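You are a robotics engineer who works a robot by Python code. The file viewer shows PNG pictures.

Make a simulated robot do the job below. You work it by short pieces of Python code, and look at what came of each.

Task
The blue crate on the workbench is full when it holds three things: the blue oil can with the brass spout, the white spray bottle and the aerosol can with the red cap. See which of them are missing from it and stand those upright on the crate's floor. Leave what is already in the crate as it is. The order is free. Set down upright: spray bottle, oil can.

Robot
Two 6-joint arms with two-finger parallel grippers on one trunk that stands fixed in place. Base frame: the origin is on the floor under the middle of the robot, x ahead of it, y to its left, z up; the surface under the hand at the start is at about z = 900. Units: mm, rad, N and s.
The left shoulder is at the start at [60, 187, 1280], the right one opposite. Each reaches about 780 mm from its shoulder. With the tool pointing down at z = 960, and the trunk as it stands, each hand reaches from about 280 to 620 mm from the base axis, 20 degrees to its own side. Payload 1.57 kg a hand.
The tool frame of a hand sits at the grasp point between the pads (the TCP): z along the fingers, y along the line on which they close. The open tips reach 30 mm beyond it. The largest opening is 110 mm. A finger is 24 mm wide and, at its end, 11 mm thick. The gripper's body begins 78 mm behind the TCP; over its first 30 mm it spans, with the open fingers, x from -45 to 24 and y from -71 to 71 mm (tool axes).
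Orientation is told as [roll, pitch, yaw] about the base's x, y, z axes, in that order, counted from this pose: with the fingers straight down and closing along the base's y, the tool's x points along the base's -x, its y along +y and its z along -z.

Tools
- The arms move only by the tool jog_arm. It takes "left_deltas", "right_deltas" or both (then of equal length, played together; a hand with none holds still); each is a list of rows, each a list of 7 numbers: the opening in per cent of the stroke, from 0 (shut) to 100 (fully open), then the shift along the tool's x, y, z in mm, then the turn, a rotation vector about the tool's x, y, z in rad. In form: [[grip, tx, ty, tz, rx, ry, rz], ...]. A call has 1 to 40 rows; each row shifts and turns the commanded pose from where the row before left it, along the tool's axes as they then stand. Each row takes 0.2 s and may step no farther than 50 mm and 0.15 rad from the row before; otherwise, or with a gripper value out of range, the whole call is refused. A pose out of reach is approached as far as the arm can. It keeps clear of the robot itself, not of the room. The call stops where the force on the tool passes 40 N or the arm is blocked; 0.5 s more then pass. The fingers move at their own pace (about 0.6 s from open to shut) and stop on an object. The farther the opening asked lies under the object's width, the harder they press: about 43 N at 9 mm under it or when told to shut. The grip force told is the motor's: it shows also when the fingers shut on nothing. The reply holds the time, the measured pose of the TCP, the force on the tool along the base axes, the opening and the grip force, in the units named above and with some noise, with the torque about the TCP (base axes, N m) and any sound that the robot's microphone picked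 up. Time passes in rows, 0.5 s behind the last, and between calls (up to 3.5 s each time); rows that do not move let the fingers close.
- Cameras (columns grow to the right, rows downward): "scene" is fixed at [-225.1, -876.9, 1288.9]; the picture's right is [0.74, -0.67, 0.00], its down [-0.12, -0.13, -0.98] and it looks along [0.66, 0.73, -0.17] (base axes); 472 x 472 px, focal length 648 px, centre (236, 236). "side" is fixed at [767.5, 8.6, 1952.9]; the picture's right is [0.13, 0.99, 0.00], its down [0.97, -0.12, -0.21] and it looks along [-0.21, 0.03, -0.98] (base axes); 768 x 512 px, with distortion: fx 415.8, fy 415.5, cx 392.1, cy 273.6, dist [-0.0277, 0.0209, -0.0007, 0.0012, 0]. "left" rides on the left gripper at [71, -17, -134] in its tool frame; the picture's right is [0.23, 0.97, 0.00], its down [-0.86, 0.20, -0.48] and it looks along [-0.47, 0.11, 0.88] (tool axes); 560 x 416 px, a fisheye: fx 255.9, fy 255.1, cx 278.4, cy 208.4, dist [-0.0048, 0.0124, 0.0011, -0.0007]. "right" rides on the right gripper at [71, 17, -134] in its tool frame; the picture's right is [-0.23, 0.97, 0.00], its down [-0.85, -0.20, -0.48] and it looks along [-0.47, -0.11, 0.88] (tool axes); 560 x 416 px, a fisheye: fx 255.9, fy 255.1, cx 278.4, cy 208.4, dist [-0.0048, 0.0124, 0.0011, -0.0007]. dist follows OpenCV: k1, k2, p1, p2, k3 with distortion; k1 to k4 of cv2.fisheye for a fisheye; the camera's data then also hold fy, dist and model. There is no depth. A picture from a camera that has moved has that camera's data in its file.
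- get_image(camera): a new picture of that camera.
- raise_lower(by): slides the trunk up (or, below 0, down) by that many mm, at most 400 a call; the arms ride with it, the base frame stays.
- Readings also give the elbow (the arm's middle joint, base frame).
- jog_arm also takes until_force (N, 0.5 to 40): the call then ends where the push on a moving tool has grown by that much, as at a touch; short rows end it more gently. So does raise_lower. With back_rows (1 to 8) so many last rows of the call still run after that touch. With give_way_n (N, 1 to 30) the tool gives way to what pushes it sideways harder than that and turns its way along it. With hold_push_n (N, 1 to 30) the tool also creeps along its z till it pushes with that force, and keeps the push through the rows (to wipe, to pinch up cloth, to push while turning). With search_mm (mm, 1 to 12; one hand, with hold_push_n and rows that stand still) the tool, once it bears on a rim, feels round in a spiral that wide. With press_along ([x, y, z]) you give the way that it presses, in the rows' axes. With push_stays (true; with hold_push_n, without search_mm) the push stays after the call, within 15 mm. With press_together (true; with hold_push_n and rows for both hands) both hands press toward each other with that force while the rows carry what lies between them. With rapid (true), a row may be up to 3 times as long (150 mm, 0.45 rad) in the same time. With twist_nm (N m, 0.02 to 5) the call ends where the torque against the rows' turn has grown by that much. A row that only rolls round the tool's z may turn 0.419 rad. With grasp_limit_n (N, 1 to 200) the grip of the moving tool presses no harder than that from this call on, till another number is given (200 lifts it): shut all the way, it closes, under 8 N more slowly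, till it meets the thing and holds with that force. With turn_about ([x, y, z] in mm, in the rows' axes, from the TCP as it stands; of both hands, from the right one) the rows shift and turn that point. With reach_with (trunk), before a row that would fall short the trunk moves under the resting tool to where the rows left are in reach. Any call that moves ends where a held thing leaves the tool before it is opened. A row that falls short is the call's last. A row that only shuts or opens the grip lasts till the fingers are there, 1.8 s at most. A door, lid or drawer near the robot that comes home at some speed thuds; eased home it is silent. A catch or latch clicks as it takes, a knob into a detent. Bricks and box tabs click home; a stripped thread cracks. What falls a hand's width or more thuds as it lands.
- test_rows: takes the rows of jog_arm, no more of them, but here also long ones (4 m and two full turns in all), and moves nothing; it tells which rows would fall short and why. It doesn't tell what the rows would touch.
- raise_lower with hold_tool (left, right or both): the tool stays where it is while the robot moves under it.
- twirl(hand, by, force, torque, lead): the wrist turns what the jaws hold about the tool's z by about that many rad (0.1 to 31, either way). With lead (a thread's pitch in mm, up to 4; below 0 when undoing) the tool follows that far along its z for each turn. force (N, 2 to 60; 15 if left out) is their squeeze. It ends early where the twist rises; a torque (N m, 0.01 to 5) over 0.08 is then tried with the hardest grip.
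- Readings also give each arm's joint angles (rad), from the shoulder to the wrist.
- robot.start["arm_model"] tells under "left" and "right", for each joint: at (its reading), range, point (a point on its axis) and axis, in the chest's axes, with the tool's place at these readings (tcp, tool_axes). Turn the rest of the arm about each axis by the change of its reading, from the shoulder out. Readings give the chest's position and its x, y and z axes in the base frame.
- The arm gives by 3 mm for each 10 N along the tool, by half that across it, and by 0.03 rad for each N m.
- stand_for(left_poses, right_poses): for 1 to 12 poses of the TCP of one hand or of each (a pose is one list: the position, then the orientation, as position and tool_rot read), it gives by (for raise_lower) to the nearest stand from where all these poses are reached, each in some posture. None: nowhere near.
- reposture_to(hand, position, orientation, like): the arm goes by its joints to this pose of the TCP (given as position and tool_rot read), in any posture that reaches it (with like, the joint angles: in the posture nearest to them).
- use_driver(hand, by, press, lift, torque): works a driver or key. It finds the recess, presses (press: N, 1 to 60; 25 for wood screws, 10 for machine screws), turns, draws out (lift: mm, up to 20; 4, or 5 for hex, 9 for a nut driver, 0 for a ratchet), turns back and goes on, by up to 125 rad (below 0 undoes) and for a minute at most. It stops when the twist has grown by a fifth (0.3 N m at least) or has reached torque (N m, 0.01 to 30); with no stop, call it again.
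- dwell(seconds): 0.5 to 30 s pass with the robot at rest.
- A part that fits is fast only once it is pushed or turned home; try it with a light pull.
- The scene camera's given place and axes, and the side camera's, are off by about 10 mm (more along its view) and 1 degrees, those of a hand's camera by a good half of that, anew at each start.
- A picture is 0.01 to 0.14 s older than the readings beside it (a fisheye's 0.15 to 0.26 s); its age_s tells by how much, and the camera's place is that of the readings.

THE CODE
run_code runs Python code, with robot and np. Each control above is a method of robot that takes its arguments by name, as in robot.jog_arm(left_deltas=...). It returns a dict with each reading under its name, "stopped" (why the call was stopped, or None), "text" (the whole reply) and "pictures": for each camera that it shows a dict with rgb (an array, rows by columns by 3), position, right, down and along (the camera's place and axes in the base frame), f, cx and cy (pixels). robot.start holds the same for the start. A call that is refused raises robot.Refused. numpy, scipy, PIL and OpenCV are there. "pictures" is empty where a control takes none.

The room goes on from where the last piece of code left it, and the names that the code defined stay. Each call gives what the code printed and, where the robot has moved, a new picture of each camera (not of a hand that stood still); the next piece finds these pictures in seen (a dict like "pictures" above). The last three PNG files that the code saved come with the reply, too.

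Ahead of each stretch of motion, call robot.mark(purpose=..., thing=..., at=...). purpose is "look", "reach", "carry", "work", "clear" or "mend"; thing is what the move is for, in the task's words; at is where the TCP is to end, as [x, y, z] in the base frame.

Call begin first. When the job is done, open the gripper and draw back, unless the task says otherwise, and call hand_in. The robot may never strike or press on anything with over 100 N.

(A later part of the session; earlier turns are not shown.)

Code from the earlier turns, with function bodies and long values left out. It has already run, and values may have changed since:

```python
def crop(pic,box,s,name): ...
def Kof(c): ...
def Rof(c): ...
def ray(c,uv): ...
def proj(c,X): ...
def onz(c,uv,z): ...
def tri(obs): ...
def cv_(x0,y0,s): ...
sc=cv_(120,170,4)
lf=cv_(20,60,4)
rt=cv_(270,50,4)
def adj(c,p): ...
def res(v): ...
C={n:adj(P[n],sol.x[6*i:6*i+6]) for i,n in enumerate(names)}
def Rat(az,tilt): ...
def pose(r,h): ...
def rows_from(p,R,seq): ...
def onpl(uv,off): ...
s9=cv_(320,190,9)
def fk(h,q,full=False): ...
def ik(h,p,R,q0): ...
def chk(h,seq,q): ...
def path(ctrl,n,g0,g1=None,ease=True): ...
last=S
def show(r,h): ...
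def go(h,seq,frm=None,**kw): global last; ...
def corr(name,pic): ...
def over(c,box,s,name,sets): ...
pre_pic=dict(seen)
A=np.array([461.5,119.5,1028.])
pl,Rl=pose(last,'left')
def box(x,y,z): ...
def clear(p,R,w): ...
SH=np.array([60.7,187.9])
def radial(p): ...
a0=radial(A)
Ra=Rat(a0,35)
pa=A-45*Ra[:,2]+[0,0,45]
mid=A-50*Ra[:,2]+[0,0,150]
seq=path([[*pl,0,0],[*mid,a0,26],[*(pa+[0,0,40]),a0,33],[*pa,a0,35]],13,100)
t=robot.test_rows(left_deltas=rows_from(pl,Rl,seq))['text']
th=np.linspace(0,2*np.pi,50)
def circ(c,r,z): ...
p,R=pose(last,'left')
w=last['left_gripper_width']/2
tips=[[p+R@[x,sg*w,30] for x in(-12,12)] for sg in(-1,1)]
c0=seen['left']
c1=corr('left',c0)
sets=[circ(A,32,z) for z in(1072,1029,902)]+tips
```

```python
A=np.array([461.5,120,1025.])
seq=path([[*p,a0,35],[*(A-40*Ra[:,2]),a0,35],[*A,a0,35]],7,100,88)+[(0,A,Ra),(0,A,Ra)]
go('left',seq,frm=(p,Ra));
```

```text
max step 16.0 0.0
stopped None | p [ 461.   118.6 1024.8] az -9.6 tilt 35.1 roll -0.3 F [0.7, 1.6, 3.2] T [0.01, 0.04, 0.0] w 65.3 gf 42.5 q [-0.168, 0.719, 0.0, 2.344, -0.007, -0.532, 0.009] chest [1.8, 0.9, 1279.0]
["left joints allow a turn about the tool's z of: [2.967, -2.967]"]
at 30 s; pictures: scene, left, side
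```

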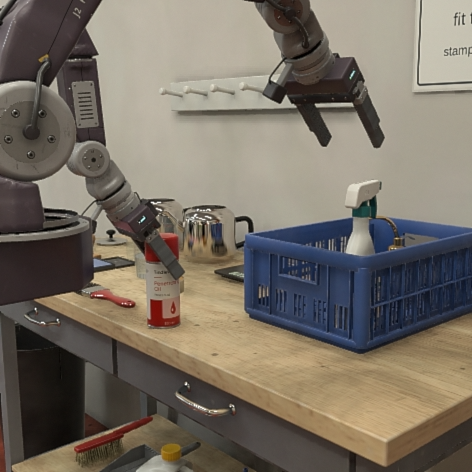

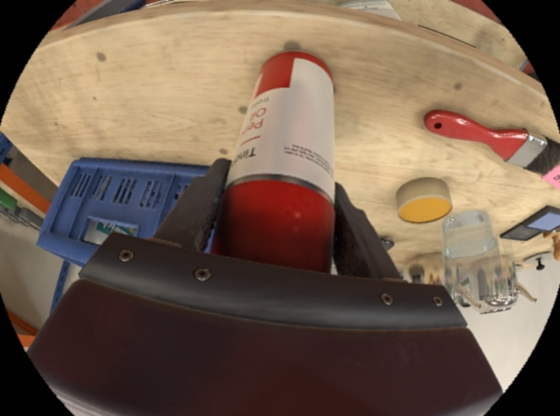

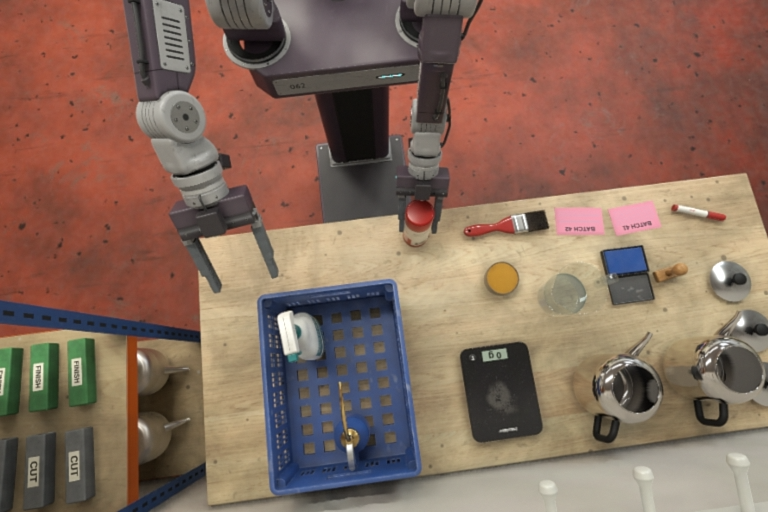

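```python
T2=np.array([686,-50,1036.])
robot.mark(purpose='carry',thing='aerosol can with the red cap',at=T2.tolist())
L2=np.array([515,78,1222.])
seq=[(g,q,Rat(radial(q),35)) for g,q,_ in path([[*A,0,35],[*A[:2],1195,0,35],[*L2,0,35]],13,0)]
go('left',seq,frm=(A,Ra));
```

```text
max step 21.2 0.013
stopped None | p [ 514.5   77.7 1222.7] az -13.3 tilt 34.8 roll 0.0 F [0.5, 0.4, -3.5] T [0.0, 0.02, 0.01] w 65.3 gf 42.6 q [-0.241, 0.264, 0.0, 1.955, -0.014, 0.312, 0.019] chest [2.1, 0.8, 1279.0]
["left joints allow a turn about the tool's z of: [2.967, -2.967]"]
at 33 s; pictures: scene, left, side
```

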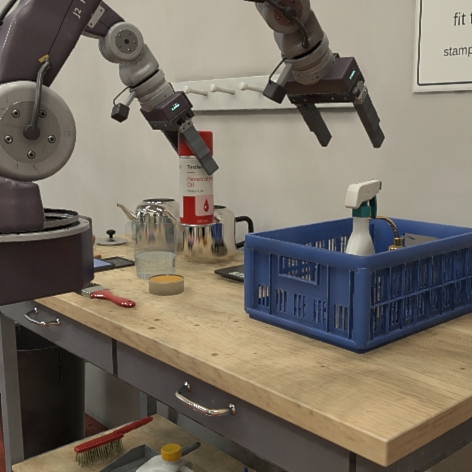

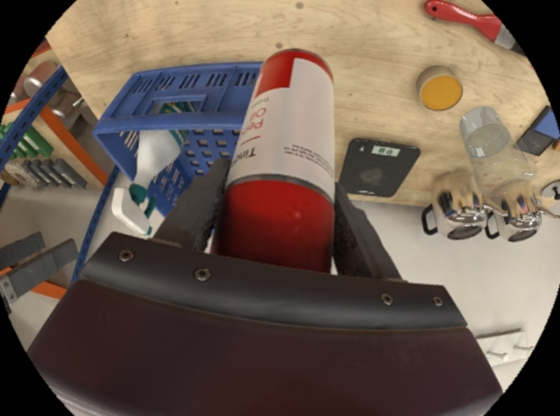

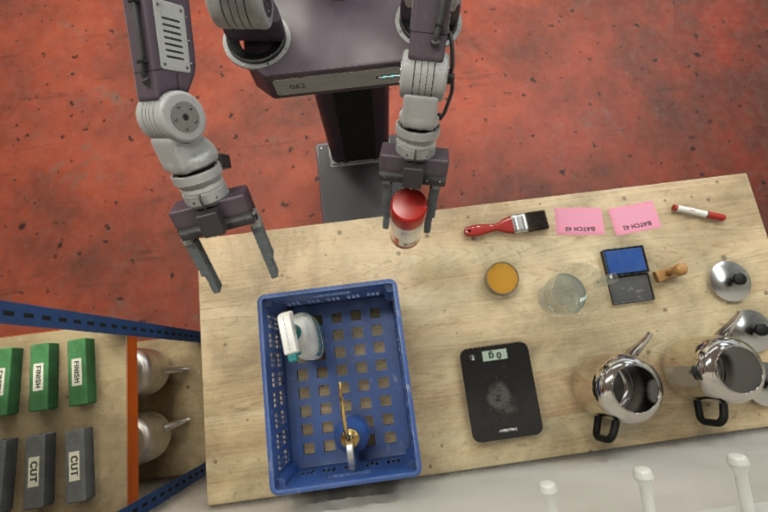

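```python
aL=radial(L2); H2=[686,-50,1050,-16,35]
seq=path([[*L2,aL,35],[590,20,1238,-16,35],[666,-42,1234,-18,35],[677,-47,1170,-17,35],[686,-50,1100,-16,35],H2],22,0)
chk('left',seq[6:16],last['left_joint angles'])
t=robot.test_rows(left_deltas=rows_from(L2,Rat(aL,35),seq))['text']; print(t)
if t.startswith('every'): go('left',seq,frm=(L2,Rat(aL,35)))
```

```text
[ 593.   17. 1235.] [-0.32  0.55  0.    1.45 -0.05  0.54  0.07] 0.0
[ 609.    4. 1236.] [-0.33  0.62  0.    1.32 -0.05  0.6   0.08] 0.0
[ 626.   -9. 1236.] [-0.35  0.7   0.    1.17 -0.05  0.66  0.08] 0.0
[ 642.  -22. 1234.] [-0.36  0.79  0.    1.01 -0.05  0.73  0.08] 0.0
[ 657.  -34. 1227.] [-0.37  0.9   0.    0.83 -0.05  0.8   0.09] 0.0
[ 669.  -43. 1212.] [-0.38  1.    0.    0.69 -0.05  0.84  0.09] 0.0
[ 673.  -45. 1191.] [-0.38  1.04  0.    0.69 -0.06  0.81  0.11] 0.0
[ 677.  -47. 1171.] [-0.38  1.08  0.    0.69 -0.07  0.76  0.12] 0.0
[ 680.  -48. 1150.] [-0.38  1.12  0.    0.69 -0.08  0.73  0.13] 0.0
[ 682.  -49. 1129.] [-0.38  1.16  0.    0.68 -0.09  0.69  0.15] 0.0
every row is in reach
max step 21.0 0.009
stopped None | p [ 685.7  -50.6 1050.3] az -16.0 tilt 35.1 roll -0.2 F [-0.4, -0.8, -3.2] T [0.0, 0.0, -0.02] w 65.3 gf 42.9 q [-0.384, 1.304, 0.0, 0.688, -0.112, 0.539, 0.187] chest [3.4, -0.2, 1280.3]
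["left joints allow a turn about the tool's z of: [3.142, -2.793]"]
at 39 s; pictures: scene, left, side
```

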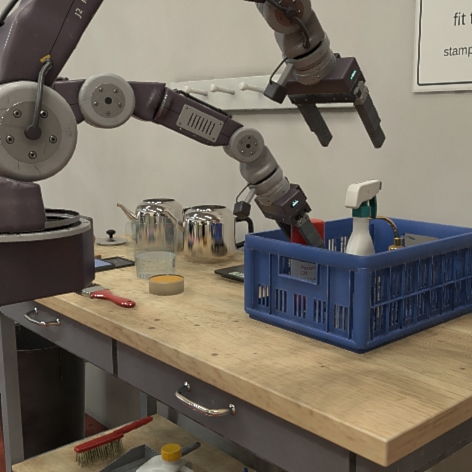

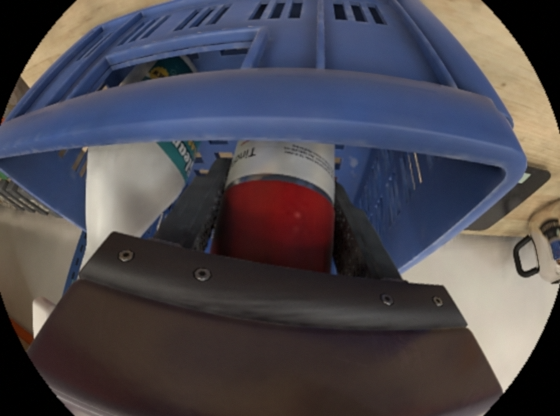

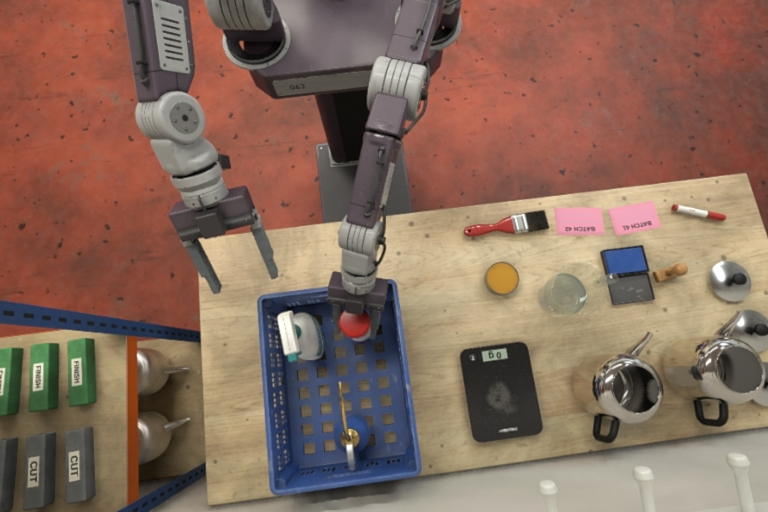

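```python
Rq=Rat(-16,35); h=np.array(H2[:3],float)
dz=np.cumsum([4,4,3,2,1.5,1.5,1.5,1.5,1.5])
go('left',[(0,h-[0,0,d],Rq) for d in dz],frm=(h,Rq),until_force=4);
crop(robot.get_image(camera='scene')['pictures']['scene'],(230,160,400,290),6,'a.png')
```

```text
max step 4.0 0.0
stopped stopped in row 6 (left hand): the force on the tool changed by as much as was asked; the commanded pose now lies on the row's line, as far along as the tool got | p [ 684.6  -51.4 1037.7] az -15.9 tilt 35.0 roll -0.2 F [0.0, 0.5, -3.0] T [-0.01, -0.04, -0.02] w 65.3 gf 42.5 q [-0.384, 1.335, 0.0, 0.67, -0.113, 0.527, 0.188] chest [3.3, -0.2, 1280.2]
["left joints allow a turn about the tool's z of: [3.142, -2.793]", "stopped in row 6 (left hand): the force on the tool changed by as much as was asked; the commanded pose now lies on the row's line, as far along as the tool got"]
at 41 s; pictures: scene, left, side, a.png
```

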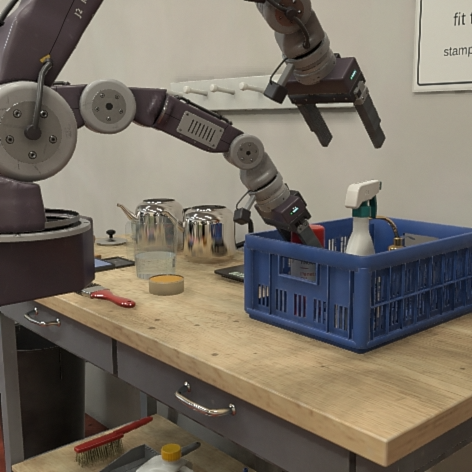

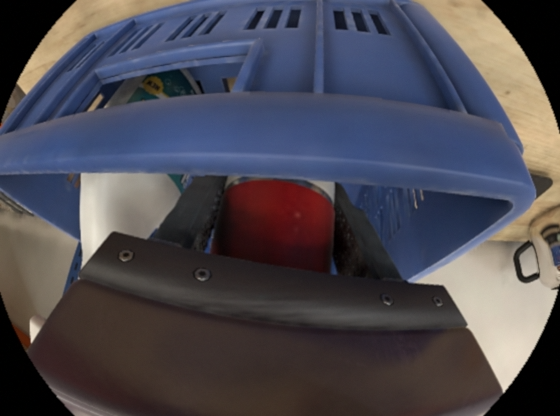

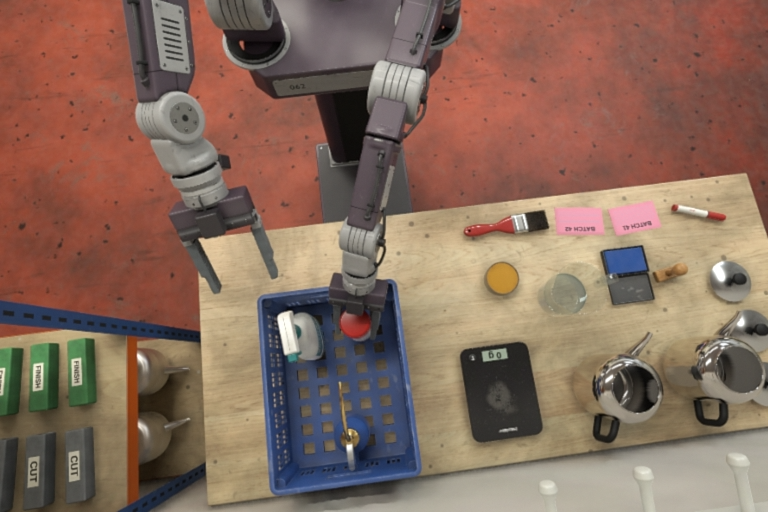

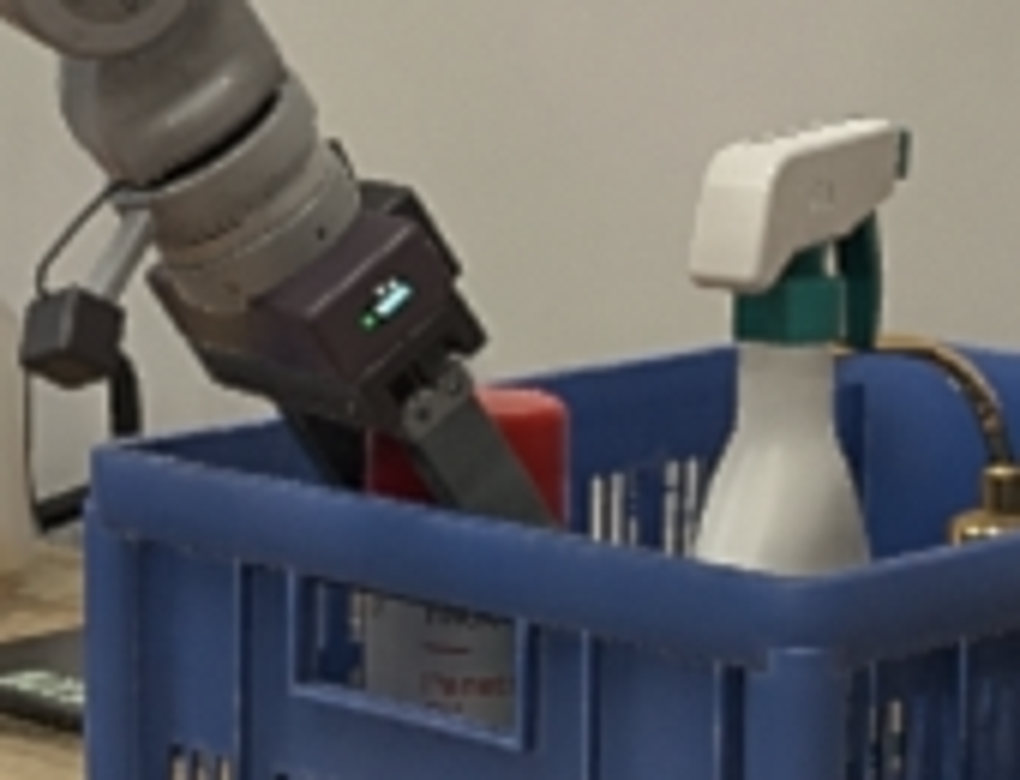

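```python
h=pose(last,'left')[0]; h1=h-[0,0,1]
end=[600,-10,1235,-16,35]
robot.mark(purpose='clear',thing='aerosol can with the red cap',at=end[:3])
b=np.array([-np.cos(np.radians(16)),np.sin(np.radians(16)),0])
up=path([[*h1,-16,35],[*(h1+35*b+[0,0,125]),-16,35],end],11,76)
up=[(76 if q[2]<1150 else 100,q,Q) for g,q,Q in up]
print([clear(q,Q,g*1.1) for g,q,Q in up[:5]])
go('left',[(62,h1,Rq),(70,h1,Rq),(76,h1,Rq)]+up,frm=(h,Rq));
crop(robot.get_image(camera='scene')['pictures']['scene'],(230,160,472,360),4,'a.png')
crop(robot.get_image(camera='side')['pictures']['side'],(240,260,440,510),4,'b.png')
```

```text
[{'f+': 16.5, 'f-': 15.5, 'body': 21.6, 'cam': 54.4}, {'f+': 18.0, 'f-': 20.4, 'body': 37.1, 'cam': 69.3}, {'f+': 20.0, 'f-': 27.6, 'body': 60.8, 'cam': 92.8}, {'f+': 21.4, 'f-': 34.2, 'body': 84.3, 'cam': 116.4}, {'f+': 31.2, 'f-': 40.2, 'body': 107.4, 'cam': 140.2}]
max step 25.0 0.0
stopped None | p [ 600.9  -10.  1234. ] az -16.0 tilt 34.9 roll 0.0 F [-0.5, 0.3, -0.3] T [0.0, 0.01, 0.01] w 109.6 gf 0.1 q [-0.372, 0.599, 0.0, 1.353, -0.096, 0.585, 0.157] chest [1.9, 0.4, 1279.9]
["left joints allow a turn about the tool's z of: [3.142, -2.793]"]
at 44 s; pictures: scene, left, side, a.png, b.png
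```

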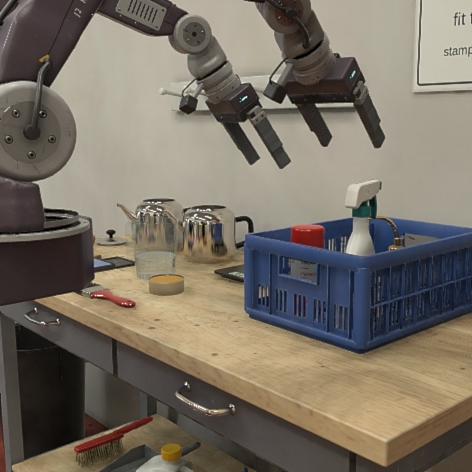

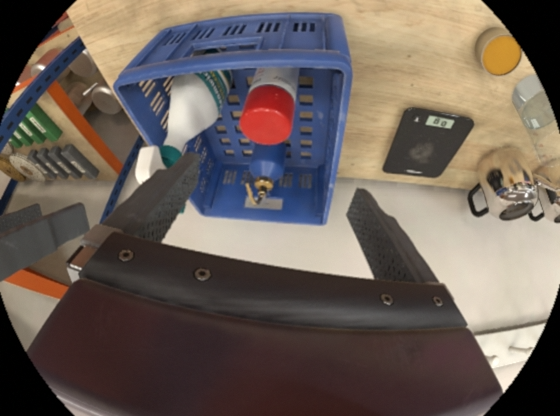

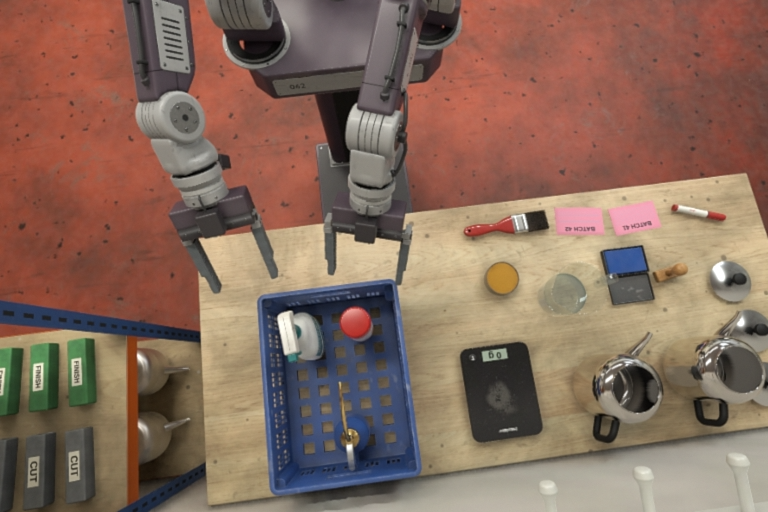

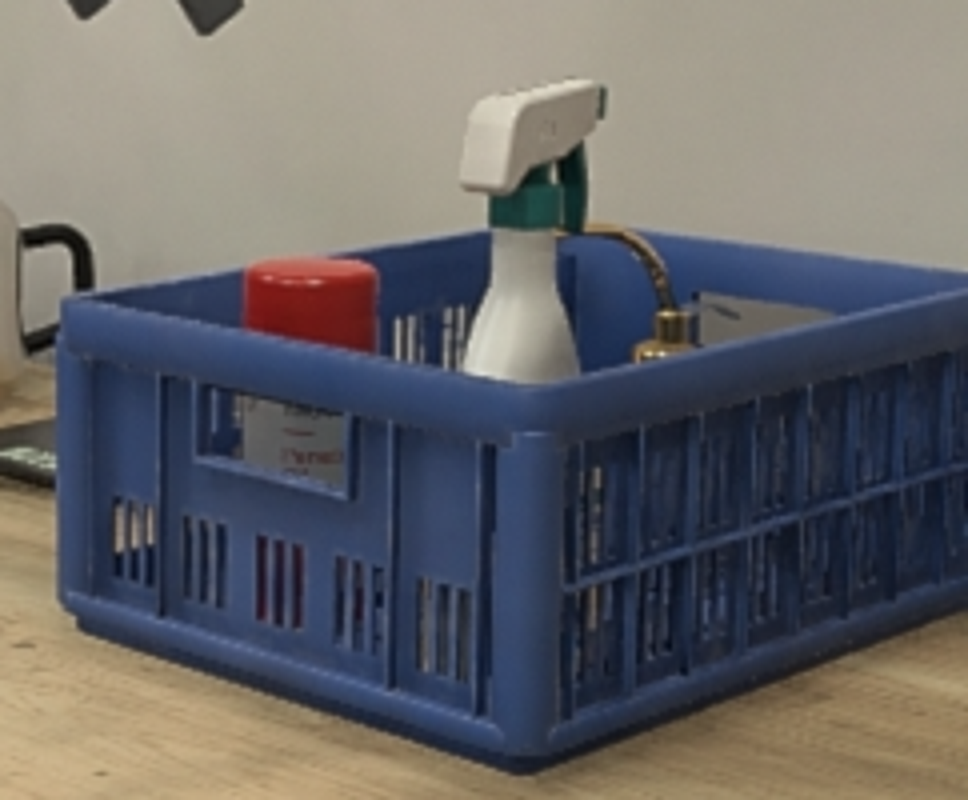

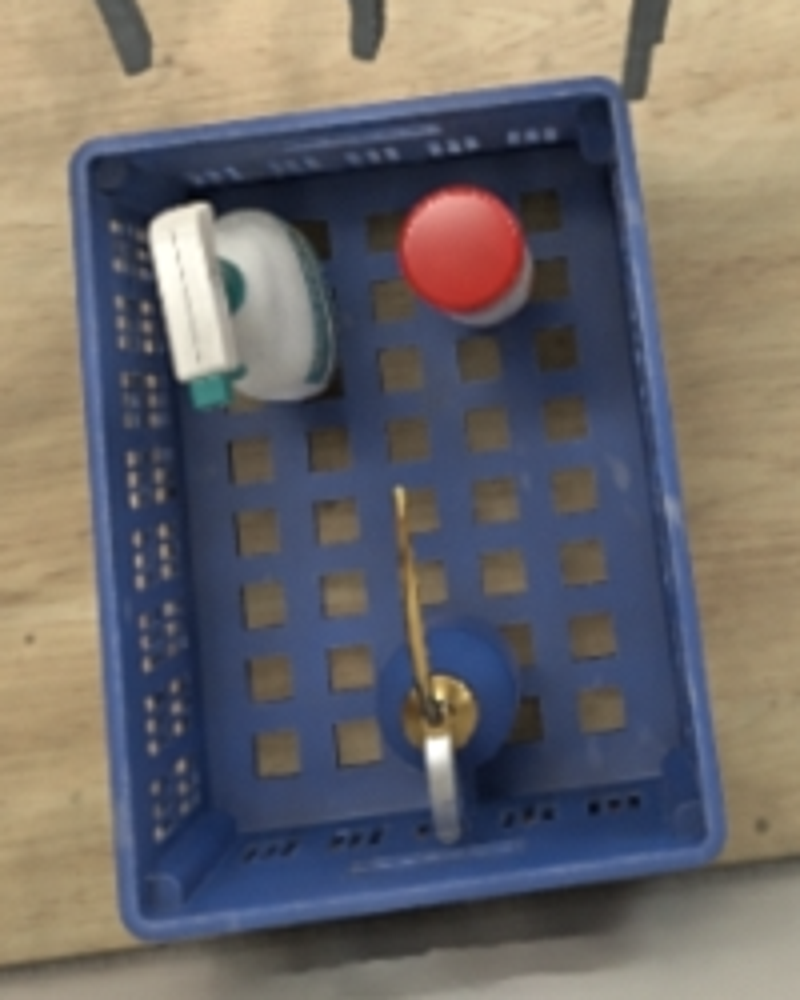

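Request:
hand_in()

```text
Handed in.
```

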